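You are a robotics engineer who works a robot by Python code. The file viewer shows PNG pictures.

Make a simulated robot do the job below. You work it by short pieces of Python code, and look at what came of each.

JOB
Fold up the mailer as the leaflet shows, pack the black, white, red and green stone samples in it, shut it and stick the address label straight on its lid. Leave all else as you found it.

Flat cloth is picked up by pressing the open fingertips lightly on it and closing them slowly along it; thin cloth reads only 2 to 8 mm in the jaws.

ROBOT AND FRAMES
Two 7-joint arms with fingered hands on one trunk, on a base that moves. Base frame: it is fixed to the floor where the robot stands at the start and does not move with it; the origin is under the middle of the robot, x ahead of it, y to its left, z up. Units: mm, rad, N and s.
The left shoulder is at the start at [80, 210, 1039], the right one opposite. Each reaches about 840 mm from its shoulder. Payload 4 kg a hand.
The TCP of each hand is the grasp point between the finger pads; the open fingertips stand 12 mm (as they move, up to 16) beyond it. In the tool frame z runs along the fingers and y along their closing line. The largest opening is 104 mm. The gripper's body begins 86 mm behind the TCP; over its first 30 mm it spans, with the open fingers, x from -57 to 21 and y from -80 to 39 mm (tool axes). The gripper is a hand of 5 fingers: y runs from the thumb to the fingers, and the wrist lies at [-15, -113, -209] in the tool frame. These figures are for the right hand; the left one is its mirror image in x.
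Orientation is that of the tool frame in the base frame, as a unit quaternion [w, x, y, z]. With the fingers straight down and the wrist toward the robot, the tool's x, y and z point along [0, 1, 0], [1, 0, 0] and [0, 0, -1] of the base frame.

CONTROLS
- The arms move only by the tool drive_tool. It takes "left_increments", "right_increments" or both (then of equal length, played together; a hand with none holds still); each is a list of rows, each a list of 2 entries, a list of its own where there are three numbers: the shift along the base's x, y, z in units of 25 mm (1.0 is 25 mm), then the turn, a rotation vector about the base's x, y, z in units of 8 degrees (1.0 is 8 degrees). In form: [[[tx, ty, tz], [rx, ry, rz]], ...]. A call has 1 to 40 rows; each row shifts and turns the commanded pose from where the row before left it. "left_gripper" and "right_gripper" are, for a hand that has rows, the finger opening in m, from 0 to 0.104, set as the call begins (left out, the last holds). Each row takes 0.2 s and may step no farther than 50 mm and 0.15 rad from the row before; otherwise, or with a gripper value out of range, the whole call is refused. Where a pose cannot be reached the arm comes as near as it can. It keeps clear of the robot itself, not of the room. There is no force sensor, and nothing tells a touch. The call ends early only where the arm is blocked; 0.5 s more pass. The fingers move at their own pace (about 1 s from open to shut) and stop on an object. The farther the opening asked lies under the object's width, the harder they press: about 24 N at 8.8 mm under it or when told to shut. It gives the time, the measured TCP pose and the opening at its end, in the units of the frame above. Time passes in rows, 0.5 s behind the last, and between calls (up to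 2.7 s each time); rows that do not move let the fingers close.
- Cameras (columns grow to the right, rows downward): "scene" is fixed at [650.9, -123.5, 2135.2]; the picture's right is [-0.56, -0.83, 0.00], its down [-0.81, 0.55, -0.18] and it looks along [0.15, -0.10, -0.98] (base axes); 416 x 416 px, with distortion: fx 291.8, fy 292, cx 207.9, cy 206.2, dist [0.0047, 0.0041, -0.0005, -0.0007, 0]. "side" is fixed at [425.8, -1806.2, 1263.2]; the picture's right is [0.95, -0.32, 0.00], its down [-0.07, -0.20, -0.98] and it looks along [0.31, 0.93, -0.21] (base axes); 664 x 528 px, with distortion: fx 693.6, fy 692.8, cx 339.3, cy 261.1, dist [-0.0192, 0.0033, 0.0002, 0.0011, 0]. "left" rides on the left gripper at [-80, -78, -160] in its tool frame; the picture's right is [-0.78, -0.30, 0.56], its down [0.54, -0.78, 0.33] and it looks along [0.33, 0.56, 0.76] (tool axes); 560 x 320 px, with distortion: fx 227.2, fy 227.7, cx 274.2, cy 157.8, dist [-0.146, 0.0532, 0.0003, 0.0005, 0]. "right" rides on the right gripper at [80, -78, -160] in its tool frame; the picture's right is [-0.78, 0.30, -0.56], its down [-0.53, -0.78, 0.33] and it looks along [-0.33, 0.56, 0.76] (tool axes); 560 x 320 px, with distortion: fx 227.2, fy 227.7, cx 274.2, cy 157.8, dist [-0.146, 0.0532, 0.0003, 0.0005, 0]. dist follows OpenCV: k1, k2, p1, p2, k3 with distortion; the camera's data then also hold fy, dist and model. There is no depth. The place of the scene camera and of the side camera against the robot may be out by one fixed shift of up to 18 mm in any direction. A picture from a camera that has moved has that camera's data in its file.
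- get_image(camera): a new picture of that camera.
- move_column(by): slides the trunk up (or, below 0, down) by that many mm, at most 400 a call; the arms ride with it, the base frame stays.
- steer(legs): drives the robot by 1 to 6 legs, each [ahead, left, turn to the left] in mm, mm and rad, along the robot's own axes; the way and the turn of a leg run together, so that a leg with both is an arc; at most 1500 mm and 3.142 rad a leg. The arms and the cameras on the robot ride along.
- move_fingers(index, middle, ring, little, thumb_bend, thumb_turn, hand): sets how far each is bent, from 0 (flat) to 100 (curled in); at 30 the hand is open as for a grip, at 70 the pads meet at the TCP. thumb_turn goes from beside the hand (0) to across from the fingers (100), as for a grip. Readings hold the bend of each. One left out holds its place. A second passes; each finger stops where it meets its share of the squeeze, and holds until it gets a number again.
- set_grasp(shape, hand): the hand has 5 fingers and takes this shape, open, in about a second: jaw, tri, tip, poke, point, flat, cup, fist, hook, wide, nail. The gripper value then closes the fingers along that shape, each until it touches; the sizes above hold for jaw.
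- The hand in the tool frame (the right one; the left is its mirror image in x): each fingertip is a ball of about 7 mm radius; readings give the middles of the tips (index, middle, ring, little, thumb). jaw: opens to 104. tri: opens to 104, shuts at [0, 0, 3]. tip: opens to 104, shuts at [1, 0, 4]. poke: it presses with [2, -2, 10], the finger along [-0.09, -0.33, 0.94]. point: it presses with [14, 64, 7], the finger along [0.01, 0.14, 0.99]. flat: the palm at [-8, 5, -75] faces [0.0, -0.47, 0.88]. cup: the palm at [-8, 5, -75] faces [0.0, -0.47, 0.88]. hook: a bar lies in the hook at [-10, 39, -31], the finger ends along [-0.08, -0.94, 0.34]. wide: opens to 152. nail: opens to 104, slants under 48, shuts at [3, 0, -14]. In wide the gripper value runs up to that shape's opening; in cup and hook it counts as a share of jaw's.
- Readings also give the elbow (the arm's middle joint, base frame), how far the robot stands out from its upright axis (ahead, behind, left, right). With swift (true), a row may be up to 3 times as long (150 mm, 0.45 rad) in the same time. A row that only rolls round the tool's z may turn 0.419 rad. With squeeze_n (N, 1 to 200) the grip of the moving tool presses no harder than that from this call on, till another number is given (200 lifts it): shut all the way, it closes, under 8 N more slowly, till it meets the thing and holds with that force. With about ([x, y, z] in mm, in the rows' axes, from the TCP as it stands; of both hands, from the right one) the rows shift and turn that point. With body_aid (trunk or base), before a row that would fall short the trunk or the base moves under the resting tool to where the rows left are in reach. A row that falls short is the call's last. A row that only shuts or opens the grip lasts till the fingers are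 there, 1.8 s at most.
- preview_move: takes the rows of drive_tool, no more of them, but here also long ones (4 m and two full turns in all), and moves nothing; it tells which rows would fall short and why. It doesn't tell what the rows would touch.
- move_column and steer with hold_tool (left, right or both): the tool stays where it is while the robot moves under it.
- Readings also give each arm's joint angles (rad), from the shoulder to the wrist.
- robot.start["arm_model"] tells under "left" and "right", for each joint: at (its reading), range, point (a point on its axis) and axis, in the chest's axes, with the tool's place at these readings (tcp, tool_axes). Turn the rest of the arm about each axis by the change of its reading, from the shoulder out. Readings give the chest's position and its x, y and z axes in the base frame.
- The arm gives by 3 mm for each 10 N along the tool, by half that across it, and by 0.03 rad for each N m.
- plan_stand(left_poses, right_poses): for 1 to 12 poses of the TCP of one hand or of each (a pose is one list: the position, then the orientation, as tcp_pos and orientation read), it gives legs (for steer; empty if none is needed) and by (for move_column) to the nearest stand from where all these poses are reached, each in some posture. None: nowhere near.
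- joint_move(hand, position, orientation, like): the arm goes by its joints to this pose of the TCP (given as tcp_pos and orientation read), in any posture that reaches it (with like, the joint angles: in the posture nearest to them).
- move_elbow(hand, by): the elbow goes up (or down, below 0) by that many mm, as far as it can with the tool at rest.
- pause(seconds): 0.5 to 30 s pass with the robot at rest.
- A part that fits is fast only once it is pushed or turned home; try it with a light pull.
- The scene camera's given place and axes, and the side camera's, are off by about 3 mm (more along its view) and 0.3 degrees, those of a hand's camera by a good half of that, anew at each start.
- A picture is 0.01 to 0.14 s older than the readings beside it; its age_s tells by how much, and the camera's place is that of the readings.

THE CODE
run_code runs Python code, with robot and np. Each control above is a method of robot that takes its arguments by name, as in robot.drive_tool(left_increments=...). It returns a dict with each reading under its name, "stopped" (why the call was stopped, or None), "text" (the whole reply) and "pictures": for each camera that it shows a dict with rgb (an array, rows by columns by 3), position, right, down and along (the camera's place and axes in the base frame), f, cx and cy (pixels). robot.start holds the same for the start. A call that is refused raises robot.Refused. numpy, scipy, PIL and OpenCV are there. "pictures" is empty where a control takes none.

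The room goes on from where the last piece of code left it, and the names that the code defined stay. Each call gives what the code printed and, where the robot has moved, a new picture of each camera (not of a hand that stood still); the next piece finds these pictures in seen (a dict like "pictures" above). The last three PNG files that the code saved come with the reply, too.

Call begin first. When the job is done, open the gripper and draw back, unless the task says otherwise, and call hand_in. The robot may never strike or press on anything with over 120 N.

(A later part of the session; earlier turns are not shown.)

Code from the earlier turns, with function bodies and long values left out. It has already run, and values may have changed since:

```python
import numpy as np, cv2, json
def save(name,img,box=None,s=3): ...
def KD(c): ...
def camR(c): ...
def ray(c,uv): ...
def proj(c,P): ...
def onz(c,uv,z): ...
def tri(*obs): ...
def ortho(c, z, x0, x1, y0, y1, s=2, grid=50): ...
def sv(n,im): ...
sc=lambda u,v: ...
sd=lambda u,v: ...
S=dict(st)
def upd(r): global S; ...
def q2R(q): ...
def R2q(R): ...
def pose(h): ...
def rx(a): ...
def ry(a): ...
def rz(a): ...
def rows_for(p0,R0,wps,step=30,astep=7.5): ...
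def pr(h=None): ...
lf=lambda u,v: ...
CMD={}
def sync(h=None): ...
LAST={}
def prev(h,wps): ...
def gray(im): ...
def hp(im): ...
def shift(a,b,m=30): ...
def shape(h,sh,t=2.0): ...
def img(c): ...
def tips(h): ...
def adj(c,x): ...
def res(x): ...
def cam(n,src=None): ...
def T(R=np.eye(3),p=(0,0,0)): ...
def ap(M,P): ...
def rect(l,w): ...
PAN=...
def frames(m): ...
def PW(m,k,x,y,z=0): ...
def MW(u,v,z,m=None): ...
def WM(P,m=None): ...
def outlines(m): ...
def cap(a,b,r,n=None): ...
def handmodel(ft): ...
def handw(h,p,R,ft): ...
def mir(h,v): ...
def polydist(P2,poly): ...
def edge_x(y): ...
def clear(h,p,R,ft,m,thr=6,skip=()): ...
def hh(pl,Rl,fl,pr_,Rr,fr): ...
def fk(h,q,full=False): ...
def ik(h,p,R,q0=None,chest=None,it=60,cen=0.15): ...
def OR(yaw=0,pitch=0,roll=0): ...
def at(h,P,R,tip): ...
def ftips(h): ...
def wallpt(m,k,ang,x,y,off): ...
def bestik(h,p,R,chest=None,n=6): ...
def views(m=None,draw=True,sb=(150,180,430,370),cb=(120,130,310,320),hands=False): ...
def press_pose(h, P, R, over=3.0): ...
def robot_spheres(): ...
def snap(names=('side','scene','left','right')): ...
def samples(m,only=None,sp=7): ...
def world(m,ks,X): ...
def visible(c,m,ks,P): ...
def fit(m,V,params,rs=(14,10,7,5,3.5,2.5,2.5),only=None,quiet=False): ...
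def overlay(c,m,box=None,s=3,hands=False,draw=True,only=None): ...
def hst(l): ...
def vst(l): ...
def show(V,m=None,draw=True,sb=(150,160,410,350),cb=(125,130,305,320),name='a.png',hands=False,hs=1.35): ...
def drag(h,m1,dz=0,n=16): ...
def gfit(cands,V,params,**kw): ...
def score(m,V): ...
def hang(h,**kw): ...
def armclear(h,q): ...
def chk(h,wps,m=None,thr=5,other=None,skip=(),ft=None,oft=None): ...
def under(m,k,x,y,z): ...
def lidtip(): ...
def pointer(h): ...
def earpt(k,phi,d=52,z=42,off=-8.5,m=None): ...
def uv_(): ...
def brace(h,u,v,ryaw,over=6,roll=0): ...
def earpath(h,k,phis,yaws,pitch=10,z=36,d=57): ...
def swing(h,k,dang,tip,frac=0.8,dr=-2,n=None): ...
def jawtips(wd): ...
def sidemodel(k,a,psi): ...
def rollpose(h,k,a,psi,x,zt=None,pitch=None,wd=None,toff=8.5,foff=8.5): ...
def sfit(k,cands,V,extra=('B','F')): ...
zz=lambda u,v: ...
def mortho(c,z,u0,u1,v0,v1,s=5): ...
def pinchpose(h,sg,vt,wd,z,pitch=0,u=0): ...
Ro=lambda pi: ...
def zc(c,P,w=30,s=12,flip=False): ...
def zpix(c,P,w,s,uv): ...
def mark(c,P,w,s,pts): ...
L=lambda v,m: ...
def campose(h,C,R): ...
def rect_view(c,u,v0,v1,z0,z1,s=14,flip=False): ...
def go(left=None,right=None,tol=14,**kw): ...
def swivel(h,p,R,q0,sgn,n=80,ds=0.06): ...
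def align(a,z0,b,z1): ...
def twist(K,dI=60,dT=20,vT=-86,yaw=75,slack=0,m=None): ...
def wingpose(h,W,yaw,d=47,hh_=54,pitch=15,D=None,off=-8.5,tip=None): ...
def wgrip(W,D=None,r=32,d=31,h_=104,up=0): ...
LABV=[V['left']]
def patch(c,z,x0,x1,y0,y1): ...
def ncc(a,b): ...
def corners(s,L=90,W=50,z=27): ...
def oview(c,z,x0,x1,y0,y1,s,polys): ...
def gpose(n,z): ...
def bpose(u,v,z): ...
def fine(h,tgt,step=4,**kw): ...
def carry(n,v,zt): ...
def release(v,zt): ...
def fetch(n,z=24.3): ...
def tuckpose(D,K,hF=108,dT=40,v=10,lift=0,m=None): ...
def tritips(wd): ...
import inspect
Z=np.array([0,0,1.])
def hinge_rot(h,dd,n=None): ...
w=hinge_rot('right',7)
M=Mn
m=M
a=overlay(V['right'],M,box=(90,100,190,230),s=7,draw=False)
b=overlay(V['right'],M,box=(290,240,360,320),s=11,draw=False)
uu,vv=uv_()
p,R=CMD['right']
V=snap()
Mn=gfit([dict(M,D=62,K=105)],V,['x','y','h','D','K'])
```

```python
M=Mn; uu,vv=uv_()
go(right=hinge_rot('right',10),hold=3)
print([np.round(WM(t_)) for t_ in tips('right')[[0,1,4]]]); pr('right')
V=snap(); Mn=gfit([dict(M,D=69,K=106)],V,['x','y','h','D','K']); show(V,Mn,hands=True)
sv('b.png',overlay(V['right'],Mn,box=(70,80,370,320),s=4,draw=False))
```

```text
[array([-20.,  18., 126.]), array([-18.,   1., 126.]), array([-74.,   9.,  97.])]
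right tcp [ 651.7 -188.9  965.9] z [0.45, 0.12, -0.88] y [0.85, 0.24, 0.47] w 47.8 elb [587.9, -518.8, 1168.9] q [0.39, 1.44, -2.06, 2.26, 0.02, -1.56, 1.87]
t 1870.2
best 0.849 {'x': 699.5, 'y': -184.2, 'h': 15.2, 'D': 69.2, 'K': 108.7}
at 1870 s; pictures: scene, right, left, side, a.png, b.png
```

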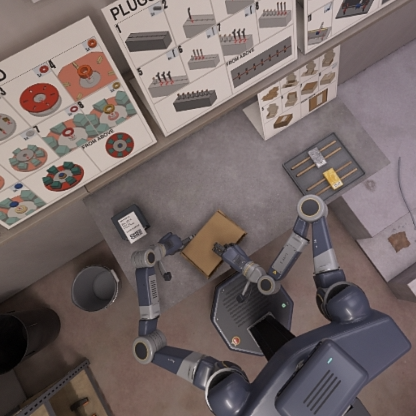

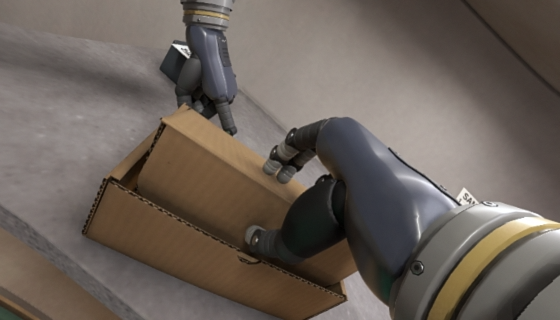

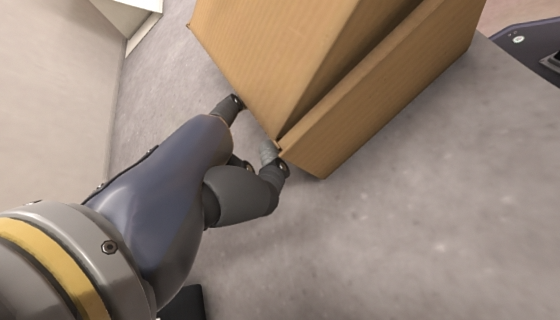

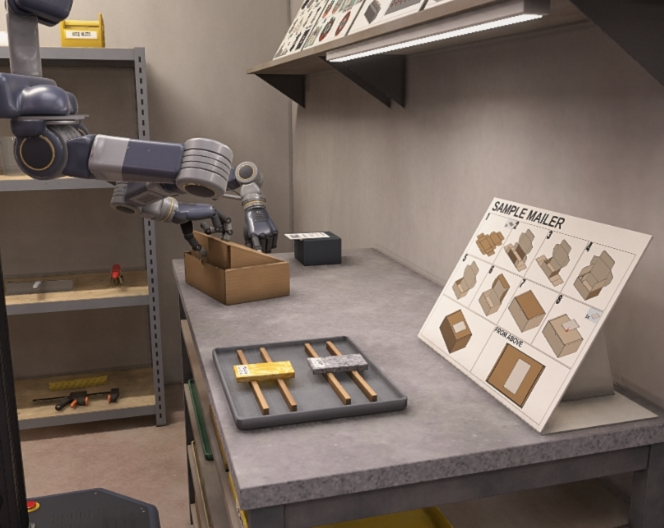

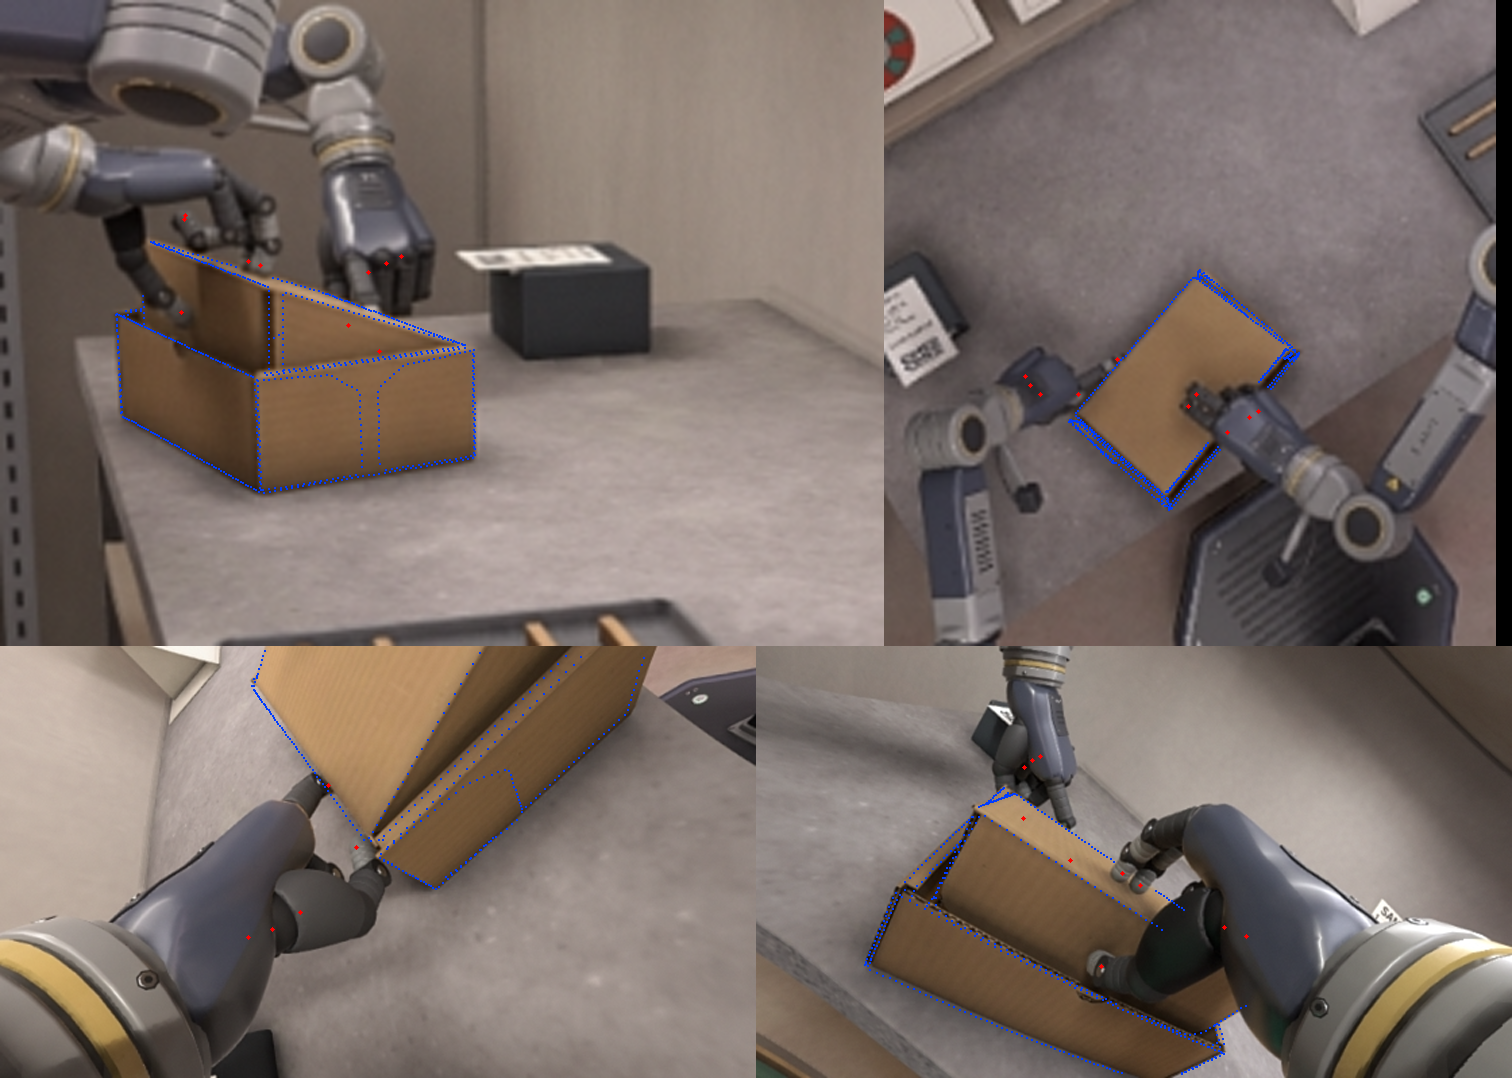

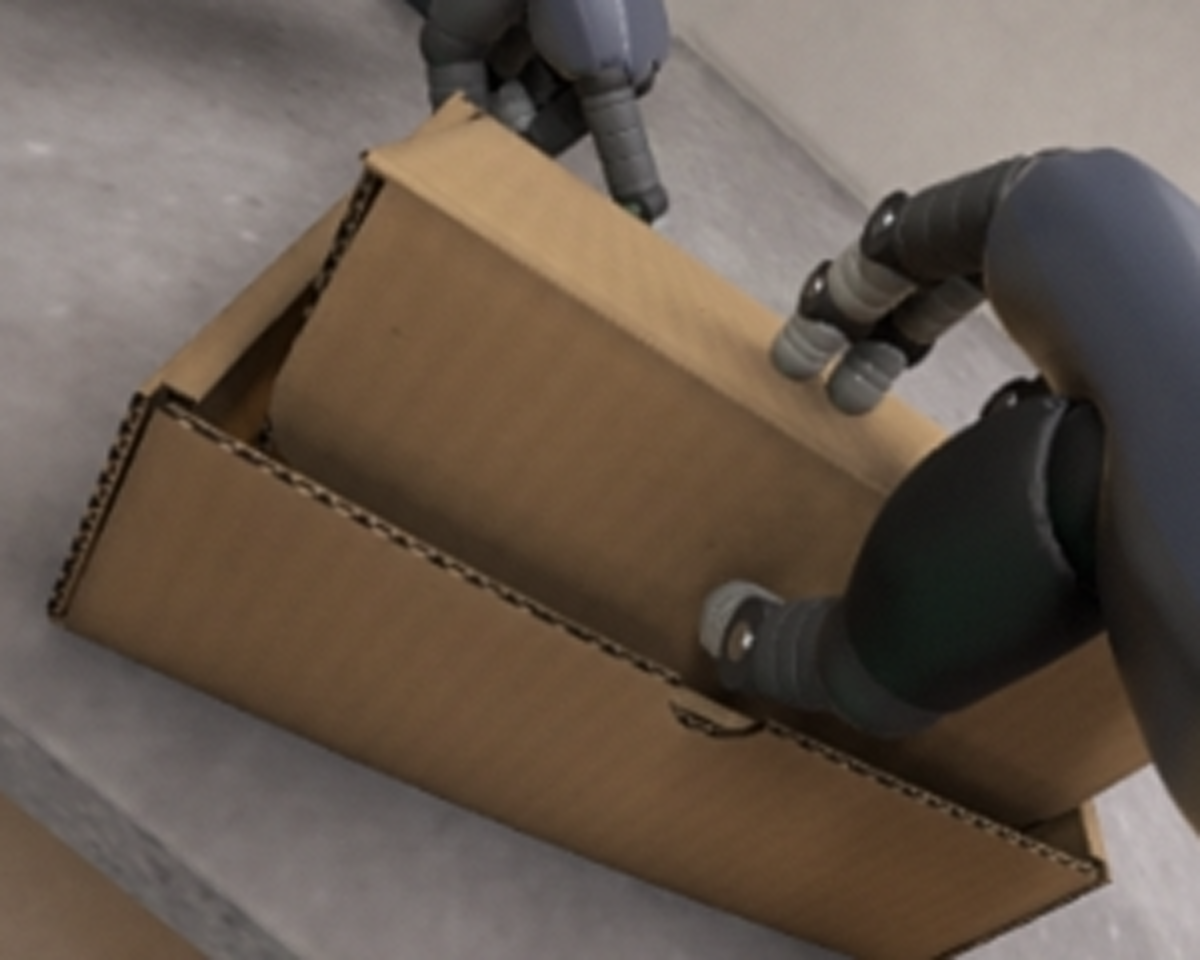

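```python
M=Mn; uu,vv=uv_()
FTP=ftips('right')[:2].mean(0); print(FTP)
p,R=CMD['right']; Pf=p+R@FTP; print(WM(Pf))
w=[at('right',Pf,OR(M['h'],a),FTP) for a in (20,12)]
go(right=w,step=4,astep=2.5)
upd(robot.move_fingers(hand='right',thumb_bend=28))
print(S['right_bend'],np.round(ftips('right'),1))
def lidpress(D_,pitch,hF=108,v=9,off=-8.5):
    return at('right',PW(dict(M,D=D_),'D',hF,v,off),OR(M['h'],pitch),FTP)
FTP=ftips('right')[:2].mean(0)
print(WM(PW(dict(M,D=70),'D',108,9,-8.5)))
go(right=[lidpress(71,8),lidpress(75,4),lidpress(79,0)],step=2.5,astep=2,hold=2)
print([np.round(WM(t_)) for t_ in tips('right')[[0,1,4]]])
V=snap(); Mn=gfit([dict(M,D=78,K=97)],V,['x','y','h','D','K']); show(V,Mn,hands=True)
```

```text
[ 0.9 29.9  3.5]
[-19.3  10.  125.4]
right err [ 0.8 -1.4 -0.3] 0.1
[52.0, 51.0, 99.0, 100.0, 33.0, 100.0] [[  9.3  29.7   4. ]
 [ -9.6  32.    3.1]
 [-24.8  -6.1 -61.1]
 [-35.4  -7.1 -66.8]
 [ -4.7 -59.    1.2]]
[-17.9   9.  123.5]
[array([-26.,  18., 108.]), array([-23.,   0., 107.]), array([-114.,    4.,  110.])]
best 0.83 {'x': 697.8, 'y': -185.7, 'h': 15.2, 'D': 80.2, 'K': 96.5}
at 1876 s; pictures: scene, right, side, a.png
```

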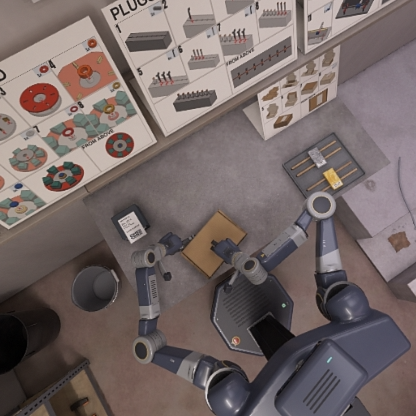

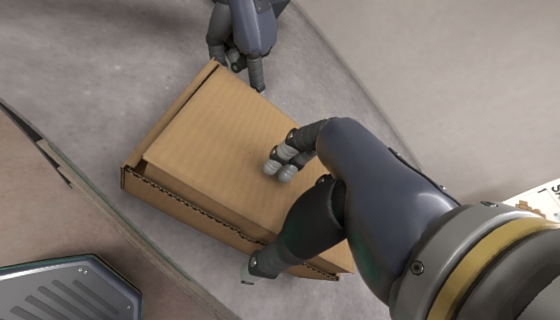

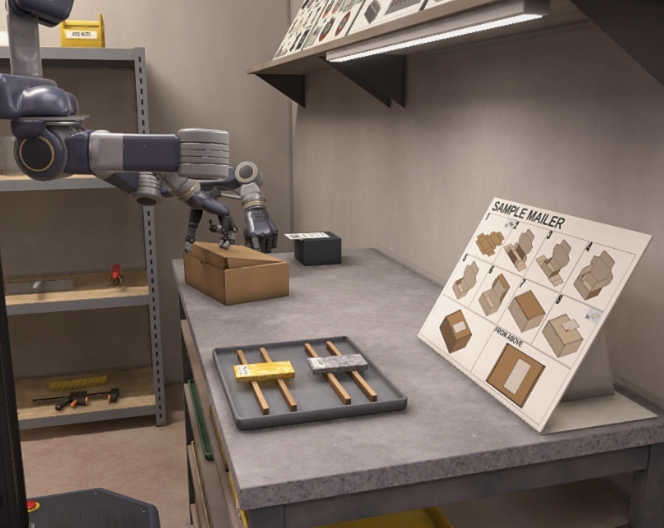

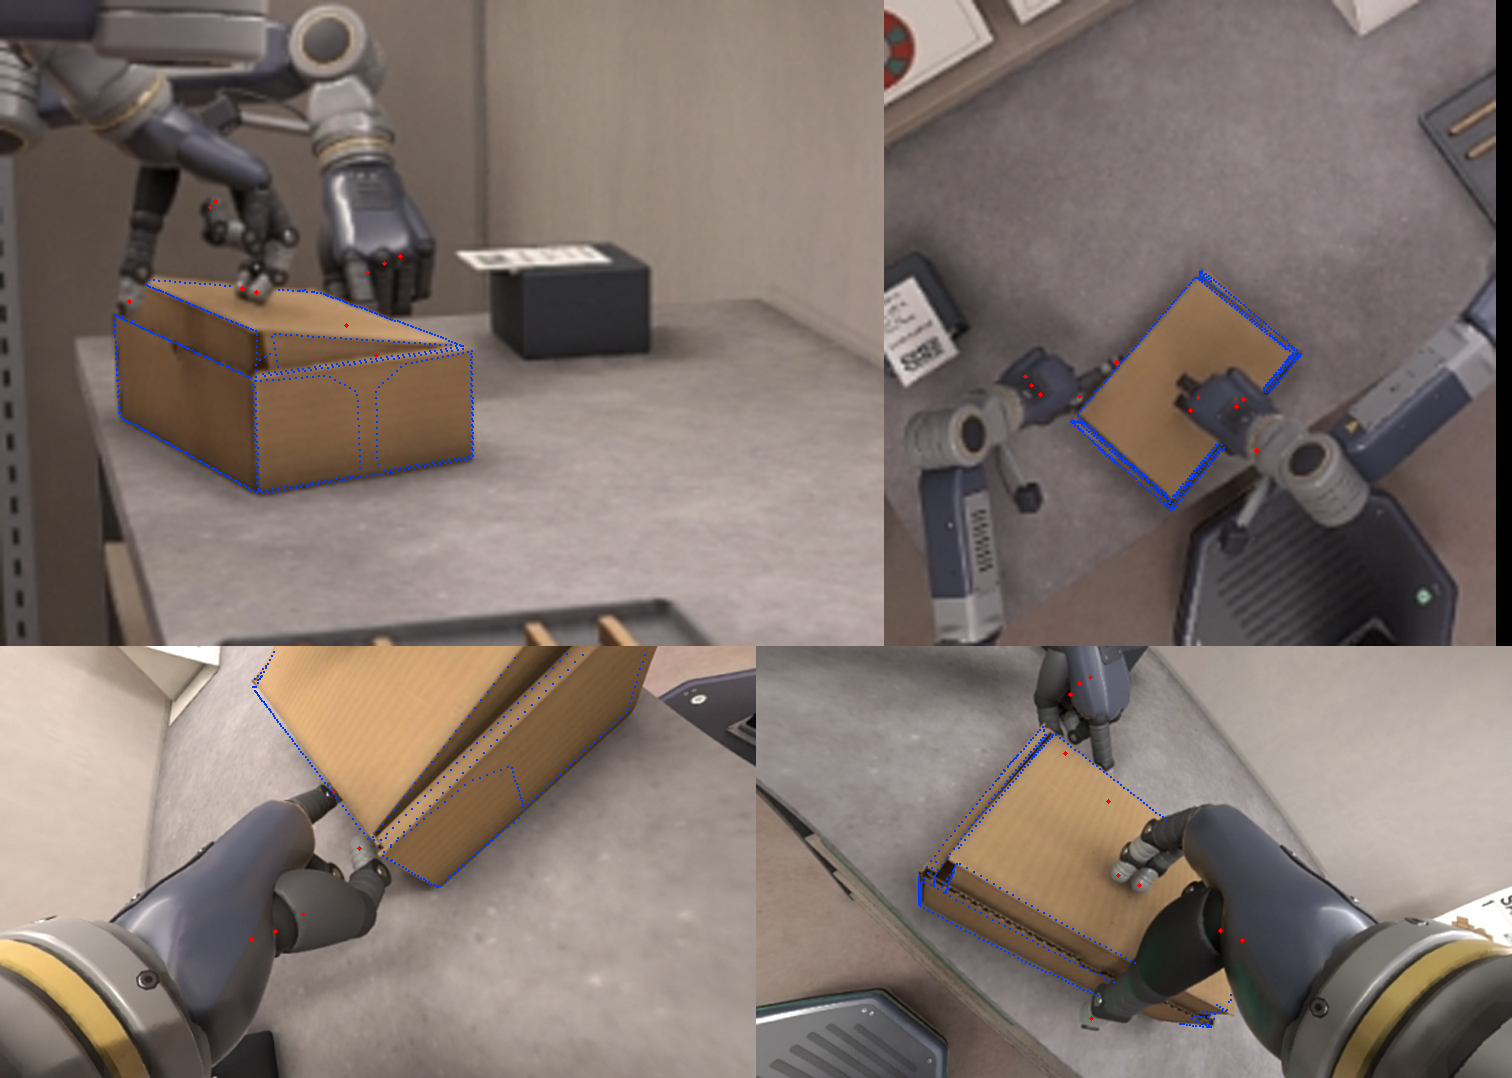

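```python
M=Mn; uu,vv=uv_()
FTP=ftips('right')[:2].mean(0); print(FTP)
go(right=[lidpress(83,0),lidpress(87,0),lidpress(90.5,0)],step=2,astep=2,hold=3)
print([np.round(WM(t_),1) for t_ in tips('right')[[0,1,4]]], pose('right')[0]-CMD['right'][0])
V=snap(); Mn=gfit([dict(M,D=90,K=90)],V,['x','y','h','D']); show(V,Mn,hands=True,draw=False)
```

```text
[ 0.5 31.2  4.2]
right err [1.1 1.4 0. ] 0.3
[array([-27.6,  18.9,  86.5]), array([-24.9,   0.2,  87.4]), array([-116.3,    4.9,   88.9])] [1.1 1.4 0. ]
best 0.862 {'x': 697.5, 'y': -185.8, 'h': 15.2, 'D': 91.7}
at 1880 s; pictures: scene, right, side, a.png
```

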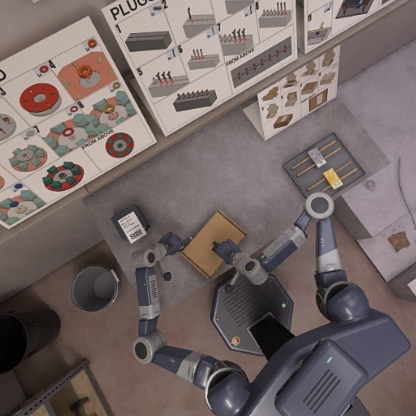

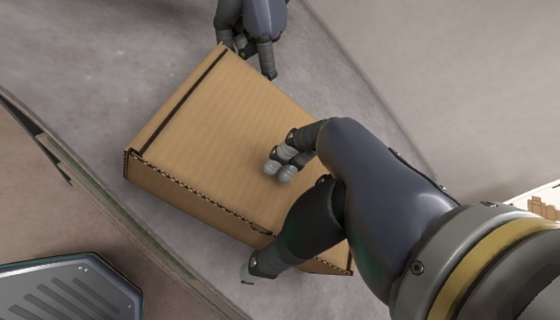

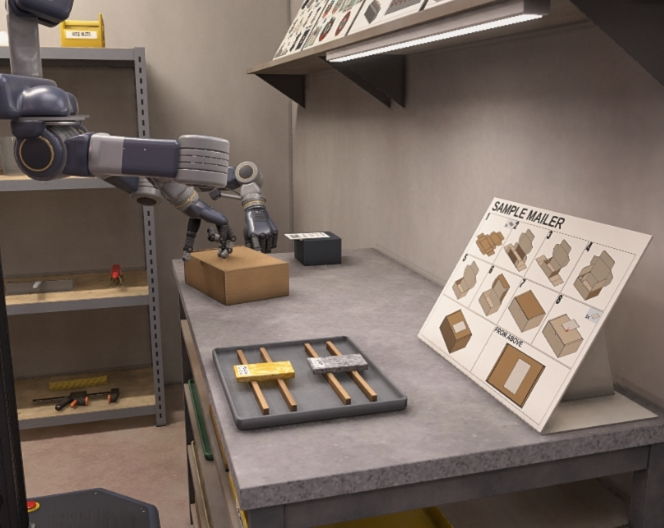

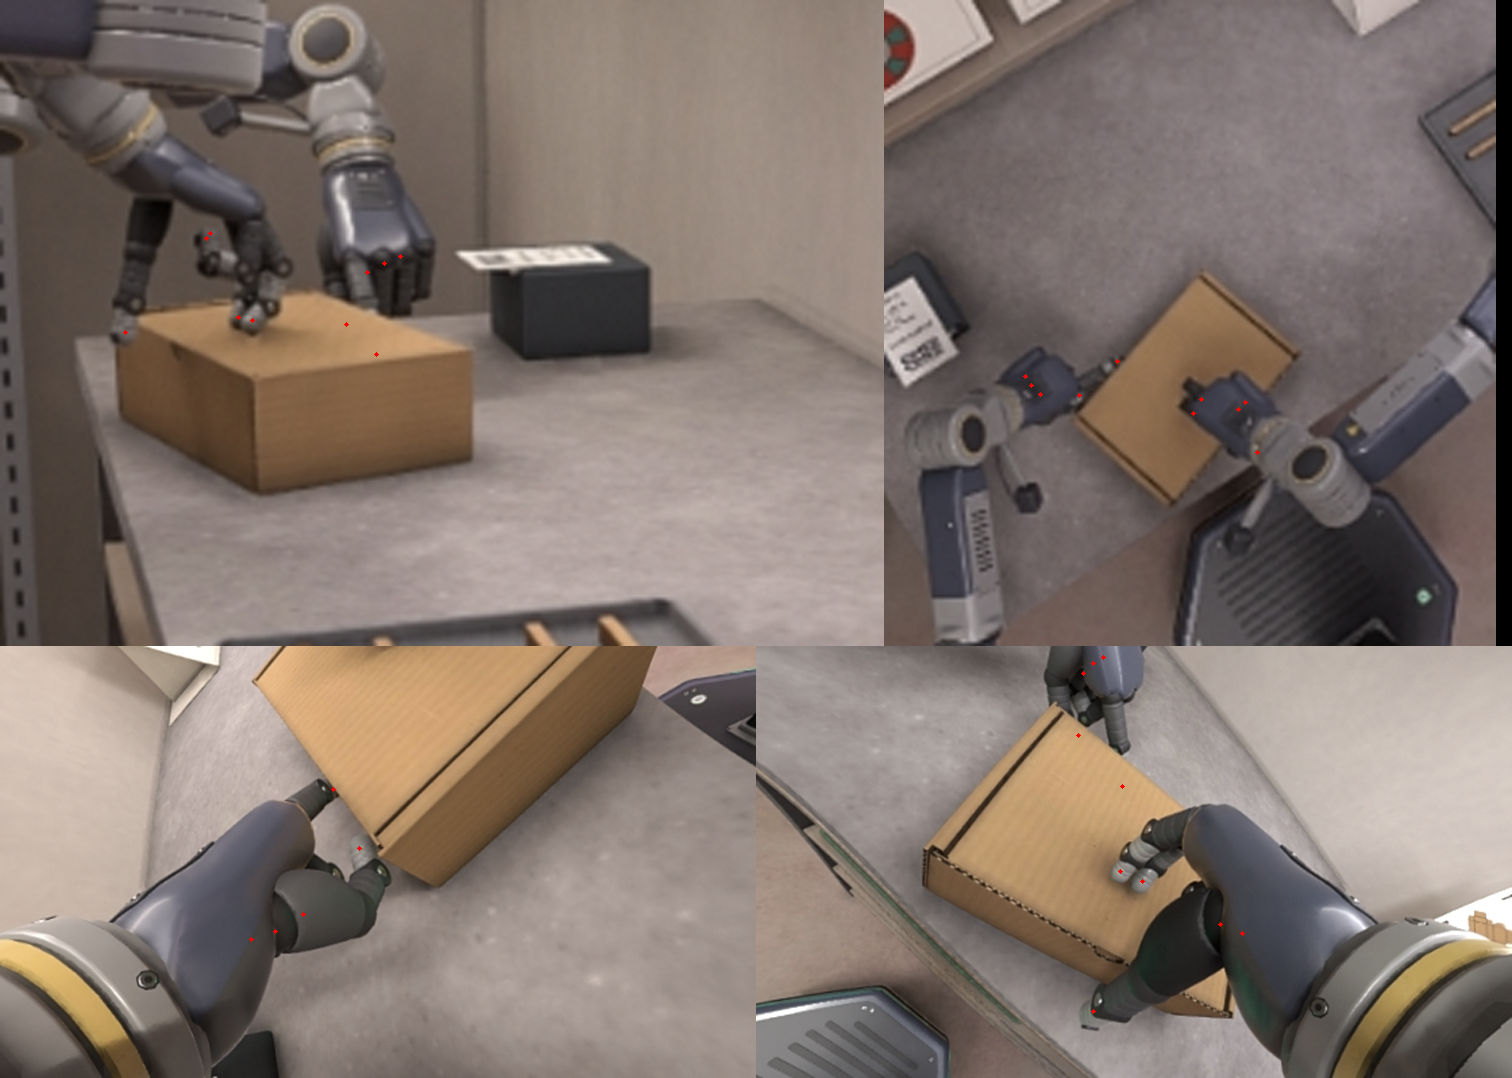

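```python
M=Mn; M['K']=90; uu,vv=uv_()
p,R=CMD['right']; go(right=[(p-Z*2,R)],step=1,hold=3)
print([np.round(WM(t_),1) for t_ in tips('right')[[0,1]]], pose('right')[0]-CMD['right'][0]); TSHUT=S['clock']
p,R=CMD['left']
w=[(p+uu*12+vv*5,R),(p+uu*12+vv*30+Z*60,R),(p+vv*60+Z*170,R)]
print(prev('left',w)); chk('left',w,M)
sv('a.png',cv2.resize(LABV[0]['rgb'],None,fx=2.5,fy=2.5,interpolation=cv2.INTER_CUBIC)); print(len(LABV),LABV[0]['position'],LABV[0]['along'])
```

```text
[array([-28.4,  16.8,  84.4]), array([-27.7,  -1.5,  85.7])] [ 0.6 -0.9 -0.1]
every row is in reach
left fingertips at the last pose, as now bent (base frame): [[759.0, -76.0, 1064.0], [773.0, 22.0, 1107.0], [788.0, 25.0, 1113.0], [800.0, 26.0, 1117.0], [749.0, -14.0, 1074.0]]
0 [788. -30. 880.] ik 0.0 0.63 arm 162 hh 112 {}
1 [782.  -6. 940.] ik 0.0 0.54 arm 195 hh 107 {}
2 [ 762.   20. 1050.] ik 0.0 0.4 arm 261 hh 126 {}
1 [ 744.3 -100.9 1223. ] [ 0.1  0.4 -0.9]
at 1881 s; pictures: scene, side, a.png
```

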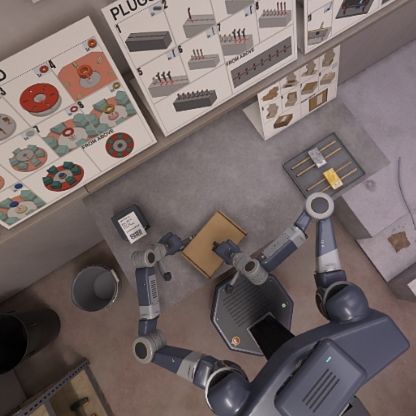

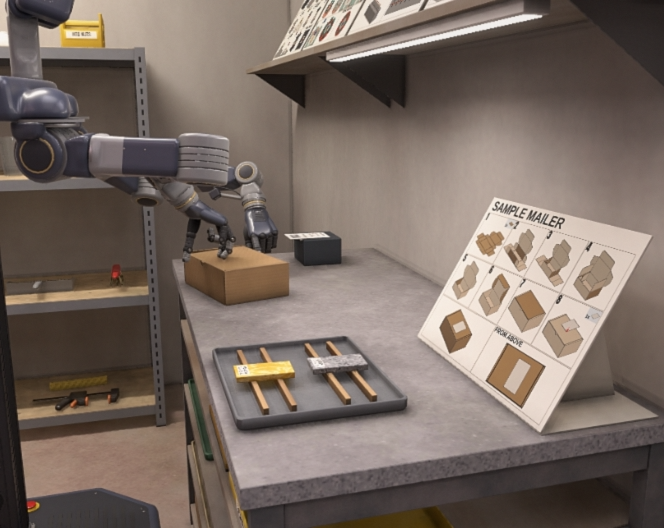

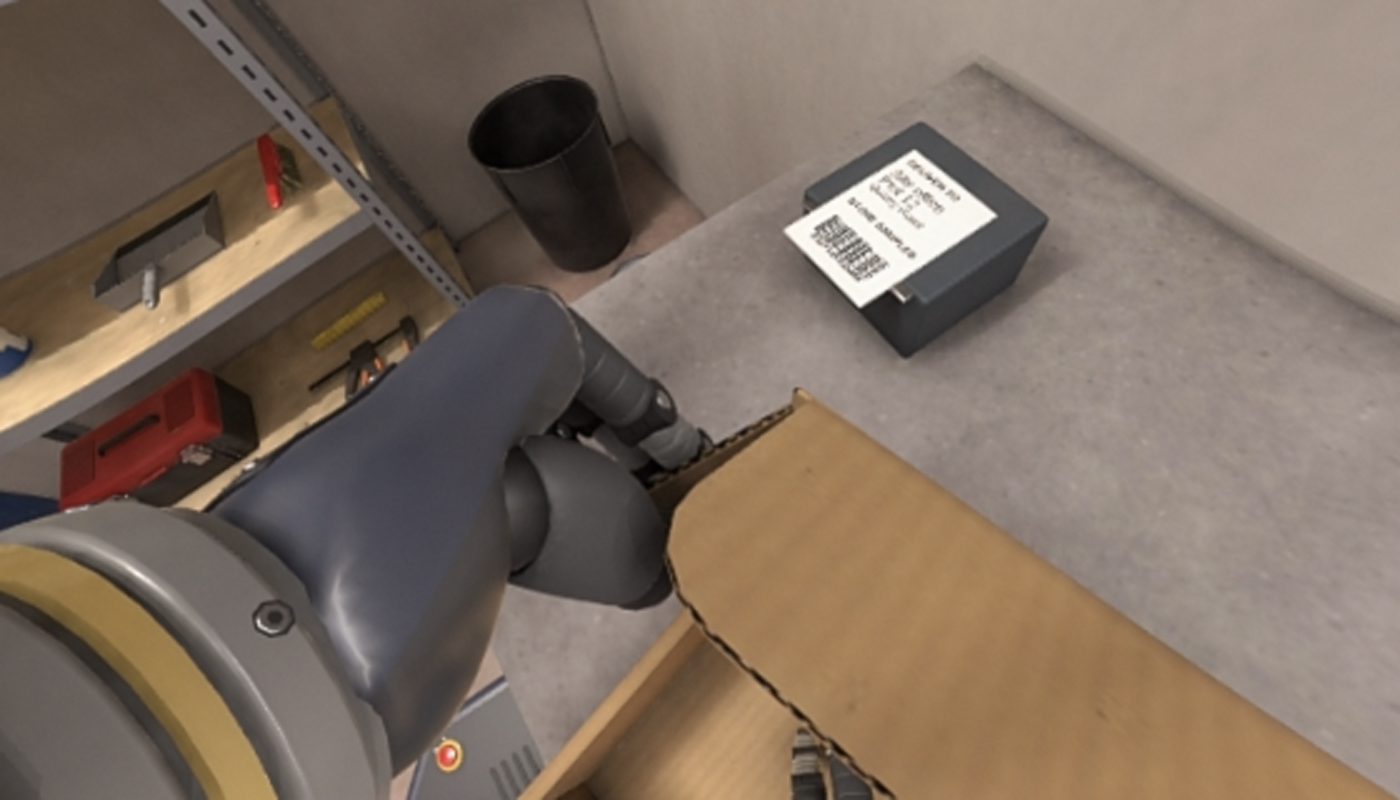

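```python
go(left=w,step=20)
ft=shape('left','tri',3.0)
V=snap()
c=V['left']
for n in ('side','scene'): print(n)
L0=np.array([955,70,936.])
cands=[]
for yaw,pitch,P in [(-20,30,(850,110,1040)),(0,45,(840,90,1000)),(-40,15,(880,150,1050)),(0,60,(840,70,950))]:
    R=OR(yaw,pitch); print(yaw,pitch,prev('left',[(np.array(P,float),R)])[:150])
pr('left')
sv('a.png',cv2.resize(V['left']['rgb'],None,fx=2.5,fy=2.5,interpolation=cv2.INTER_CUBIC))
```

```text
left err [ 1.6 -0.2 -0.9] 0.4
side
scene
-20 30 every row is in reach
left fingertips at the last pose, as now bent (base frame): [[898.0, 83.0, 1066.0], [904.0, 99.0, 1065.0], [828.0, 144.0, 1084.0
0 45 every row is in reach
left fingertips at the last pose, as now bent (base frame): [[885.0, 80.0, 1039.0], [886.0, 97.0, 1039.0], [797.0, 114.0, 1034.0
-40 15 every row is in reach
left fingertips at the last pose, as now bent (base frame): [[920.0, 105.0, 1062.0], [931.0, 118.0, 1061.0], [881.0, 182.0, 1102
0 60 every row is in reach
left fingertips at the last pose, as now bent (base frame): [[874.0, 61.0, 999.0], [874.0, 78.0, 998.0], [790.0, 95.0, 971.0], [
left tcp [ 764.    19.6 1048.7] z [-0.01, 0.08, -1.0] y [0.06, -0.99, -0.08] w 99.4 elb [529.9, 243.3, 1136.8] q [0.73, 1.44, -1.06, 1.25, 1.75, -1.7, -0.96]
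t 1887.5
at 1887 s; pictures: scene, left, side, a.png
```

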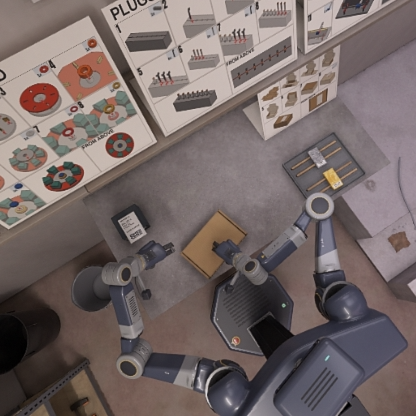

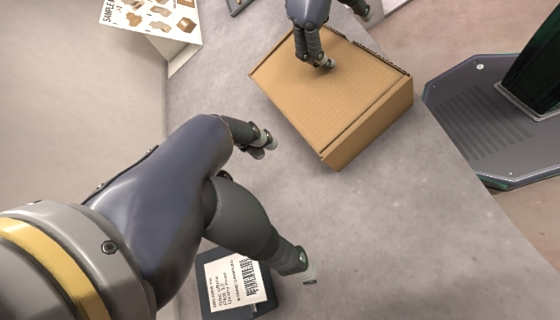

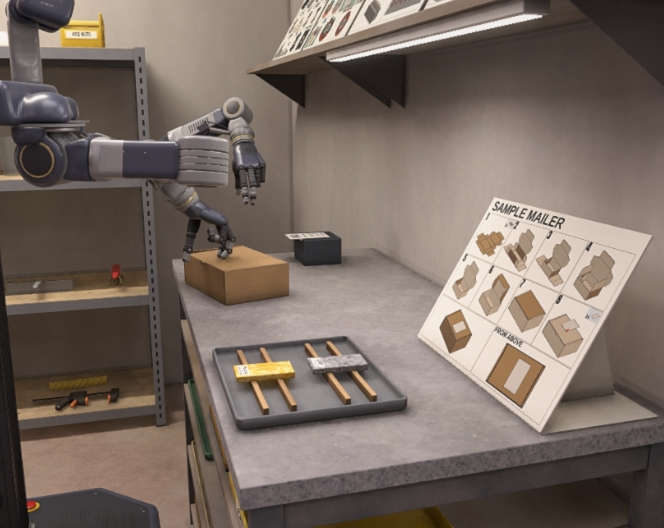

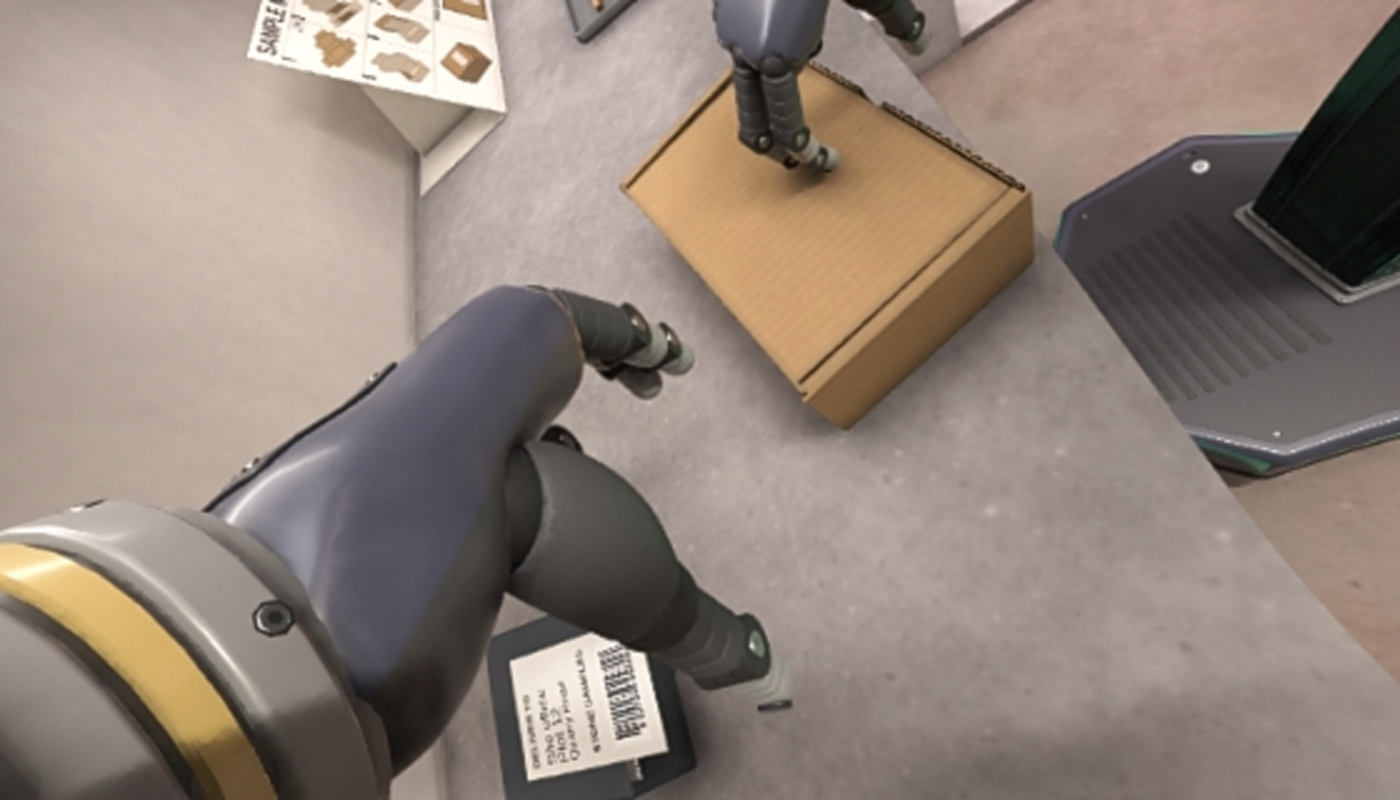

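```python
def viewpose(h,P,R,pix,d):
    # TCP so that P appears at pix at distance d
    p0,R0_=pose(h); c=LAST[h] if False else img(h)
    Cl=R0_.T@(np.array(c['position'])-p0)
    rl,dl,al=[R0_.T@np.array(c[k]) for k in ('right','down','along')]
    v=al+rl*(pix[0]-274.2)/227.2*1.05+dl*(pix[1]-157.8)/227.7*1.05; v/=np.linalg.norm(v)
    return (np.array(P)-R@(Cl+v*d),R)
VP=[]
for yaw,pitch,pix,d in [(-35,5,(380,130),250),(-5,25,(380,110),250),(0,48,(360,120),260)]:
    t=viewpose('left',L0,OR(yaw,pitch),pix,d); VP.append(t)
    tp=t[0]+ftips('left')@t[1].T if False else None
    print(np.round(t[0]), prev('left',[t])[:300])
chk('left',VP,M,thr=30)
```

```text
[983. 180. 993.] left hand would fall short: row 5 (row 5: joint 4 at its end (1 is at the shoulder); short by 19.0 mm and 0.052 rad; no clear posture reaches the last pose from here; it does with the base 100.0 mm ahead and 0.0 to the left; it does with the tool turned by [0.419, -0.297, 0.052] rad about the base a
[899. 192. 961.] every row is in reach
left fingertips at the last pose, as now bent (base frame): [[954.0, 178.0, 983.0], [956.0, 195.0, 983.0], [872.0, 219.0, 1009.0], [870.0, 231.0, 1014.0], [847.0, 196.0, 934.0]]
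[871. 167. 933.] every row is in reach
left fingertips at the last pose, as now bent (base frame): [[914.0, 157.0, 974.0], [915.0, 174.0, 974.0], [826.0, 191.0, 965.0], [821.0, 203.0, 968.0], [834.0, 166.0, 886.0]]
0 [983. 180. 993.] ik 49.0 0.0 arm 269 hh 380 {}
1 [899. 192. 961.] ik 0.0 0.81 arm 152 hh 278 {}
2 [871. 167. 933.] ik 0.0 0.59 arm 73 hh 225 {'table:thumb': 27.2}
at 1887 s; pictures: scene, side
```

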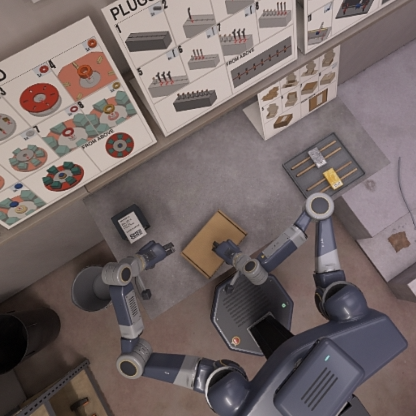

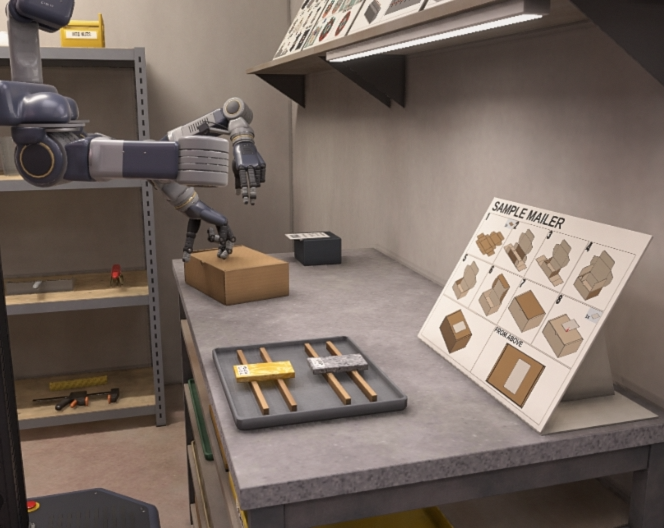

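```python
VP=[(np.array([880,170,1020.]),OR(-30,12)),(np.array([899,185,980.]),OR(-5,25)),(np.array([850,150,955.]),OR(0,48))]
print(prev('left',VP)[:300]); chk('left',VP,M,thr=30)
LV=[]
for t in VP:
    go(left=[t],step=20,astep=6,hold=3); LV.append(img('left'))
sv('a.png',vst([hst([cv2.resize(c['rgb'][:,180:],None,fx=2,fy=2,interpolation=cv2.INTER_CUBIC) for c in LV[:2]]),cv2.resize(LV[2]['rgb'][:,180:],None,fx=2,fy=2,interpolation=cv2.INTER_CUBIC)]))
pr('left')
```

```text
every row is in reach
left fingertips at the last pose, as now bent (base frame): [[893.0, 140.0, 997.0], [894.0, 157.0, 996.0], [805.0, 174.0, 987.0], [800.0, 186.0, 990.0], [813.0, 149.0, 909.0]]
0 [ 880.  170. 1020.] ik 0.0 0.83 arm 202 hh 310 {}
1 [899. 185. 980.] ik 0.0 0.82 arm 162 hh 275 {}
2 [850. 150. 955.] ik 0.0 0.54 arm 91 hh 206 {}
left err [ 1.8 -0.1 -1.7] 0.3
left err [ 1.5 -1.2 -1. ] 0.4
left err [ 2.2 -1.1 -2.2] 0.4
left tcp [852.2 148.9 952.8] z [0.74, 0.01, -0.67] y [0.67, 0.0, 0.74] w 99.4 elb [331.1, 167.1, 924.8] q [1.35, 0.49, -1.25, 1.68, 0.51, -0.32, -0.03]
t 1893.9
at 1894 s; pictures: scene, left, side, a.png
```

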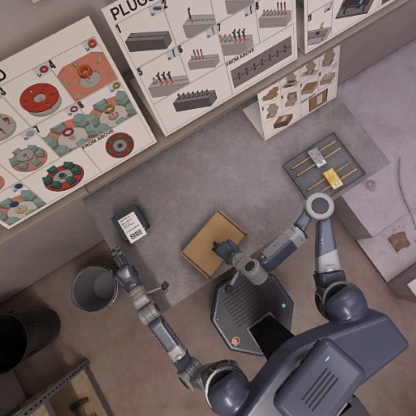

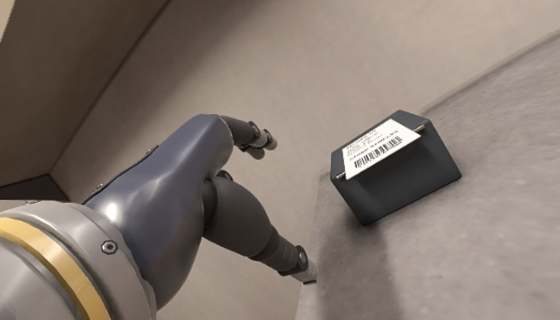

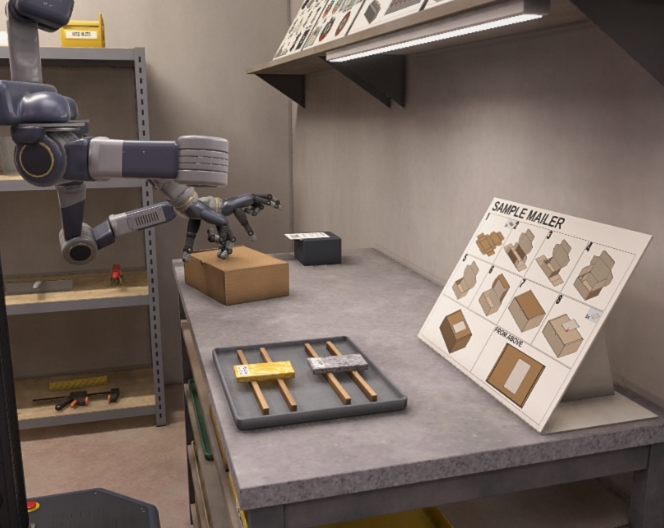

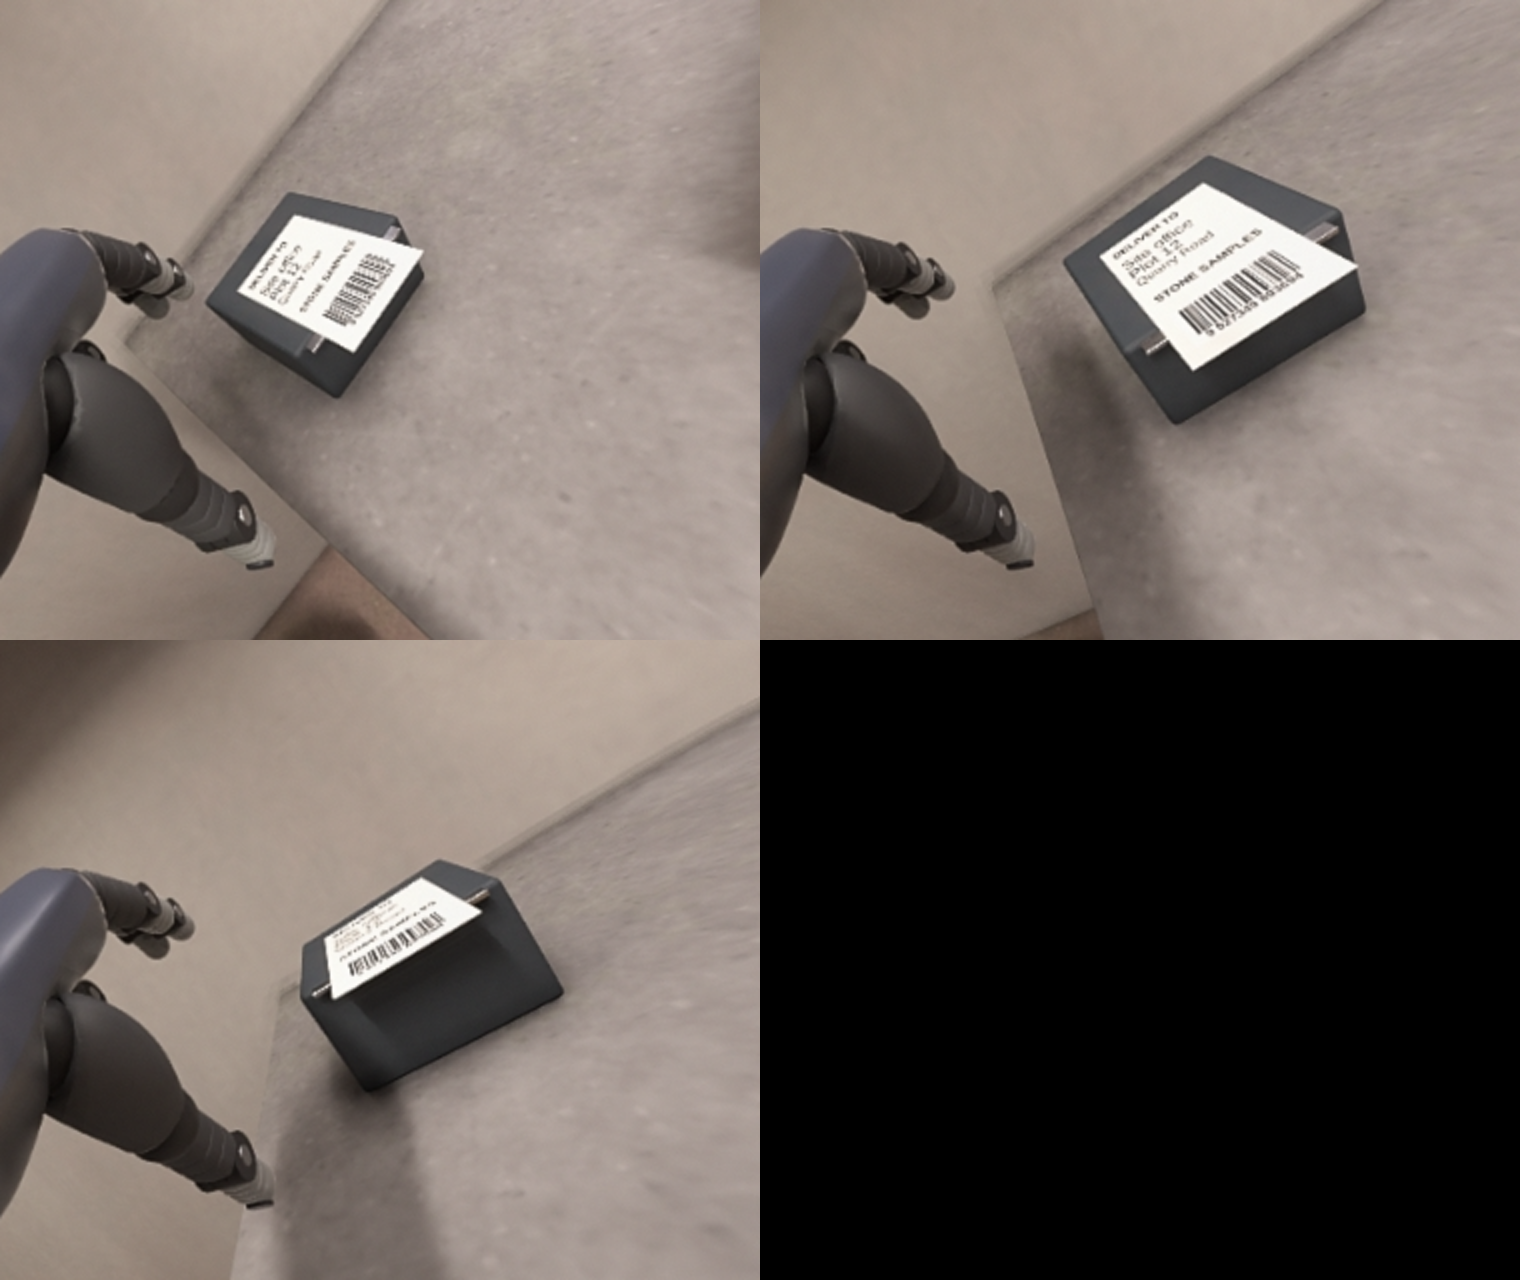

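```python
def labquad(c,seed=None,thr=205,up=4):
    im=cv2.resize(c['rgb'],None,fx=up,fy=up,interpolation=cv2.INTER_CUBIC).astype(float)
    g=im.min(2)
    m=(g>thr).astype(np.uint8)
    m=cv2.morphologyEx(m,cv2.MORPH_CLOSE,np.ones((5,5),np.uint8))
    cs_,_=cv2.findContours(m,cv2.RETR_EXTERNAL,cv2.CHAIN_APPROX_NONE)
    if seed is not None:
        cs_=[k for k in cs_ if cv2.pointPolygonTest(cv2.convexHull(k),(float(seed[0]*up),float(seed[1]*up)),False)>=0]
    k=max(cs_,key=cv2.contourArea); hull=cv2.convexHull(k)
    for e in np.arange(2,60,1.):
        q=cv2.approxPolyDP(hull,e,True)
        if len(q)==4: break
    q=q[:,0].astype(float)
    # refine every side by max gradient
    gs=cv2.GaussianBlur(g,(0,0),1.5); lines=[]; cen=q.mean(0)
    from scipy.ndimage import map_coordinates
    for i in range(4):
        a,b=q[i],q[(i+1)%4]; d=(b-a)/np.linalg.norm(b-a); n=np.array([-d[1],d[0]])
        if n@(a-cen)<0: n=-n
        pts=[]
        for t in np.linspace(.12,.88,25):
            s=np.arange(-7,9,.25); P=a+(b-a)*t+s[:,None]*n
            v=map_coordinates(gs,[P[:,1],P[:,0]],order=1); dv=np.gradient(v); j=np.argmin(dv); pts.append(P[j])
        pts=np.array(pts,np.float32); l=cv2.fitLine(pts,cv2.DIST_HUBER,0,.01,.01).ravel(); lines.append((l[2:],l[:2]))
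    out=[]
    for i in range(4):
        (p1,d1),(p2,d2)=lines[i-1],lines[i]; t=np.linalg.solve(np.array([d1,-d2]).T,p2-p1); out.append((p1+d1*t[0]+.5)/up-.5)
    return np.array(out)
Q=[]
for c in LV+[LABV[0]]:
    q=labquad(c,seed=np.ravel(proj(c,L0)))
    W=np.array([np.ravel(onz(c,x,936)) for x in q])
    # order: NL (near-left), NR, FR, FL
    ctr=W.mean(0); key=[np.argmax((W-ctr)[:,:2]@np.array(d)) for d in ((-1,1),(-1,-1),(1,-1),(1,1))]
    Q.append(q[key]); print(np.round(W[key][:,:2],1).tolist())
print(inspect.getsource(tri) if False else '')
LC=[]
for i in range(4):
    r=tri(*[(c,q[i]) for c,q in zip(LV+[LABV[0]],Q)]); print(r); LC.append(r)
```

```text
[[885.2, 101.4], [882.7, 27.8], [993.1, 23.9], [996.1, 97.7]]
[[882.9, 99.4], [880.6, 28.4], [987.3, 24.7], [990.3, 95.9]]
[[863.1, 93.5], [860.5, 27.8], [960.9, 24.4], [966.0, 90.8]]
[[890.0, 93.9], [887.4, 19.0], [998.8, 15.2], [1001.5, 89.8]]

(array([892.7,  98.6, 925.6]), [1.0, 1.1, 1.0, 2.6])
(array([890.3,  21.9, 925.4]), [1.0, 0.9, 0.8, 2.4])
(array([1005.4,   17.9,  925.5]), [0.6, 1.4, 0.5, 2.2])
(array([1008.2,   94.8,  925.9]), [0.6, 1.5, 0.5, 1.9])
at 1894 s; pictures: none, as the robot has not moved
```

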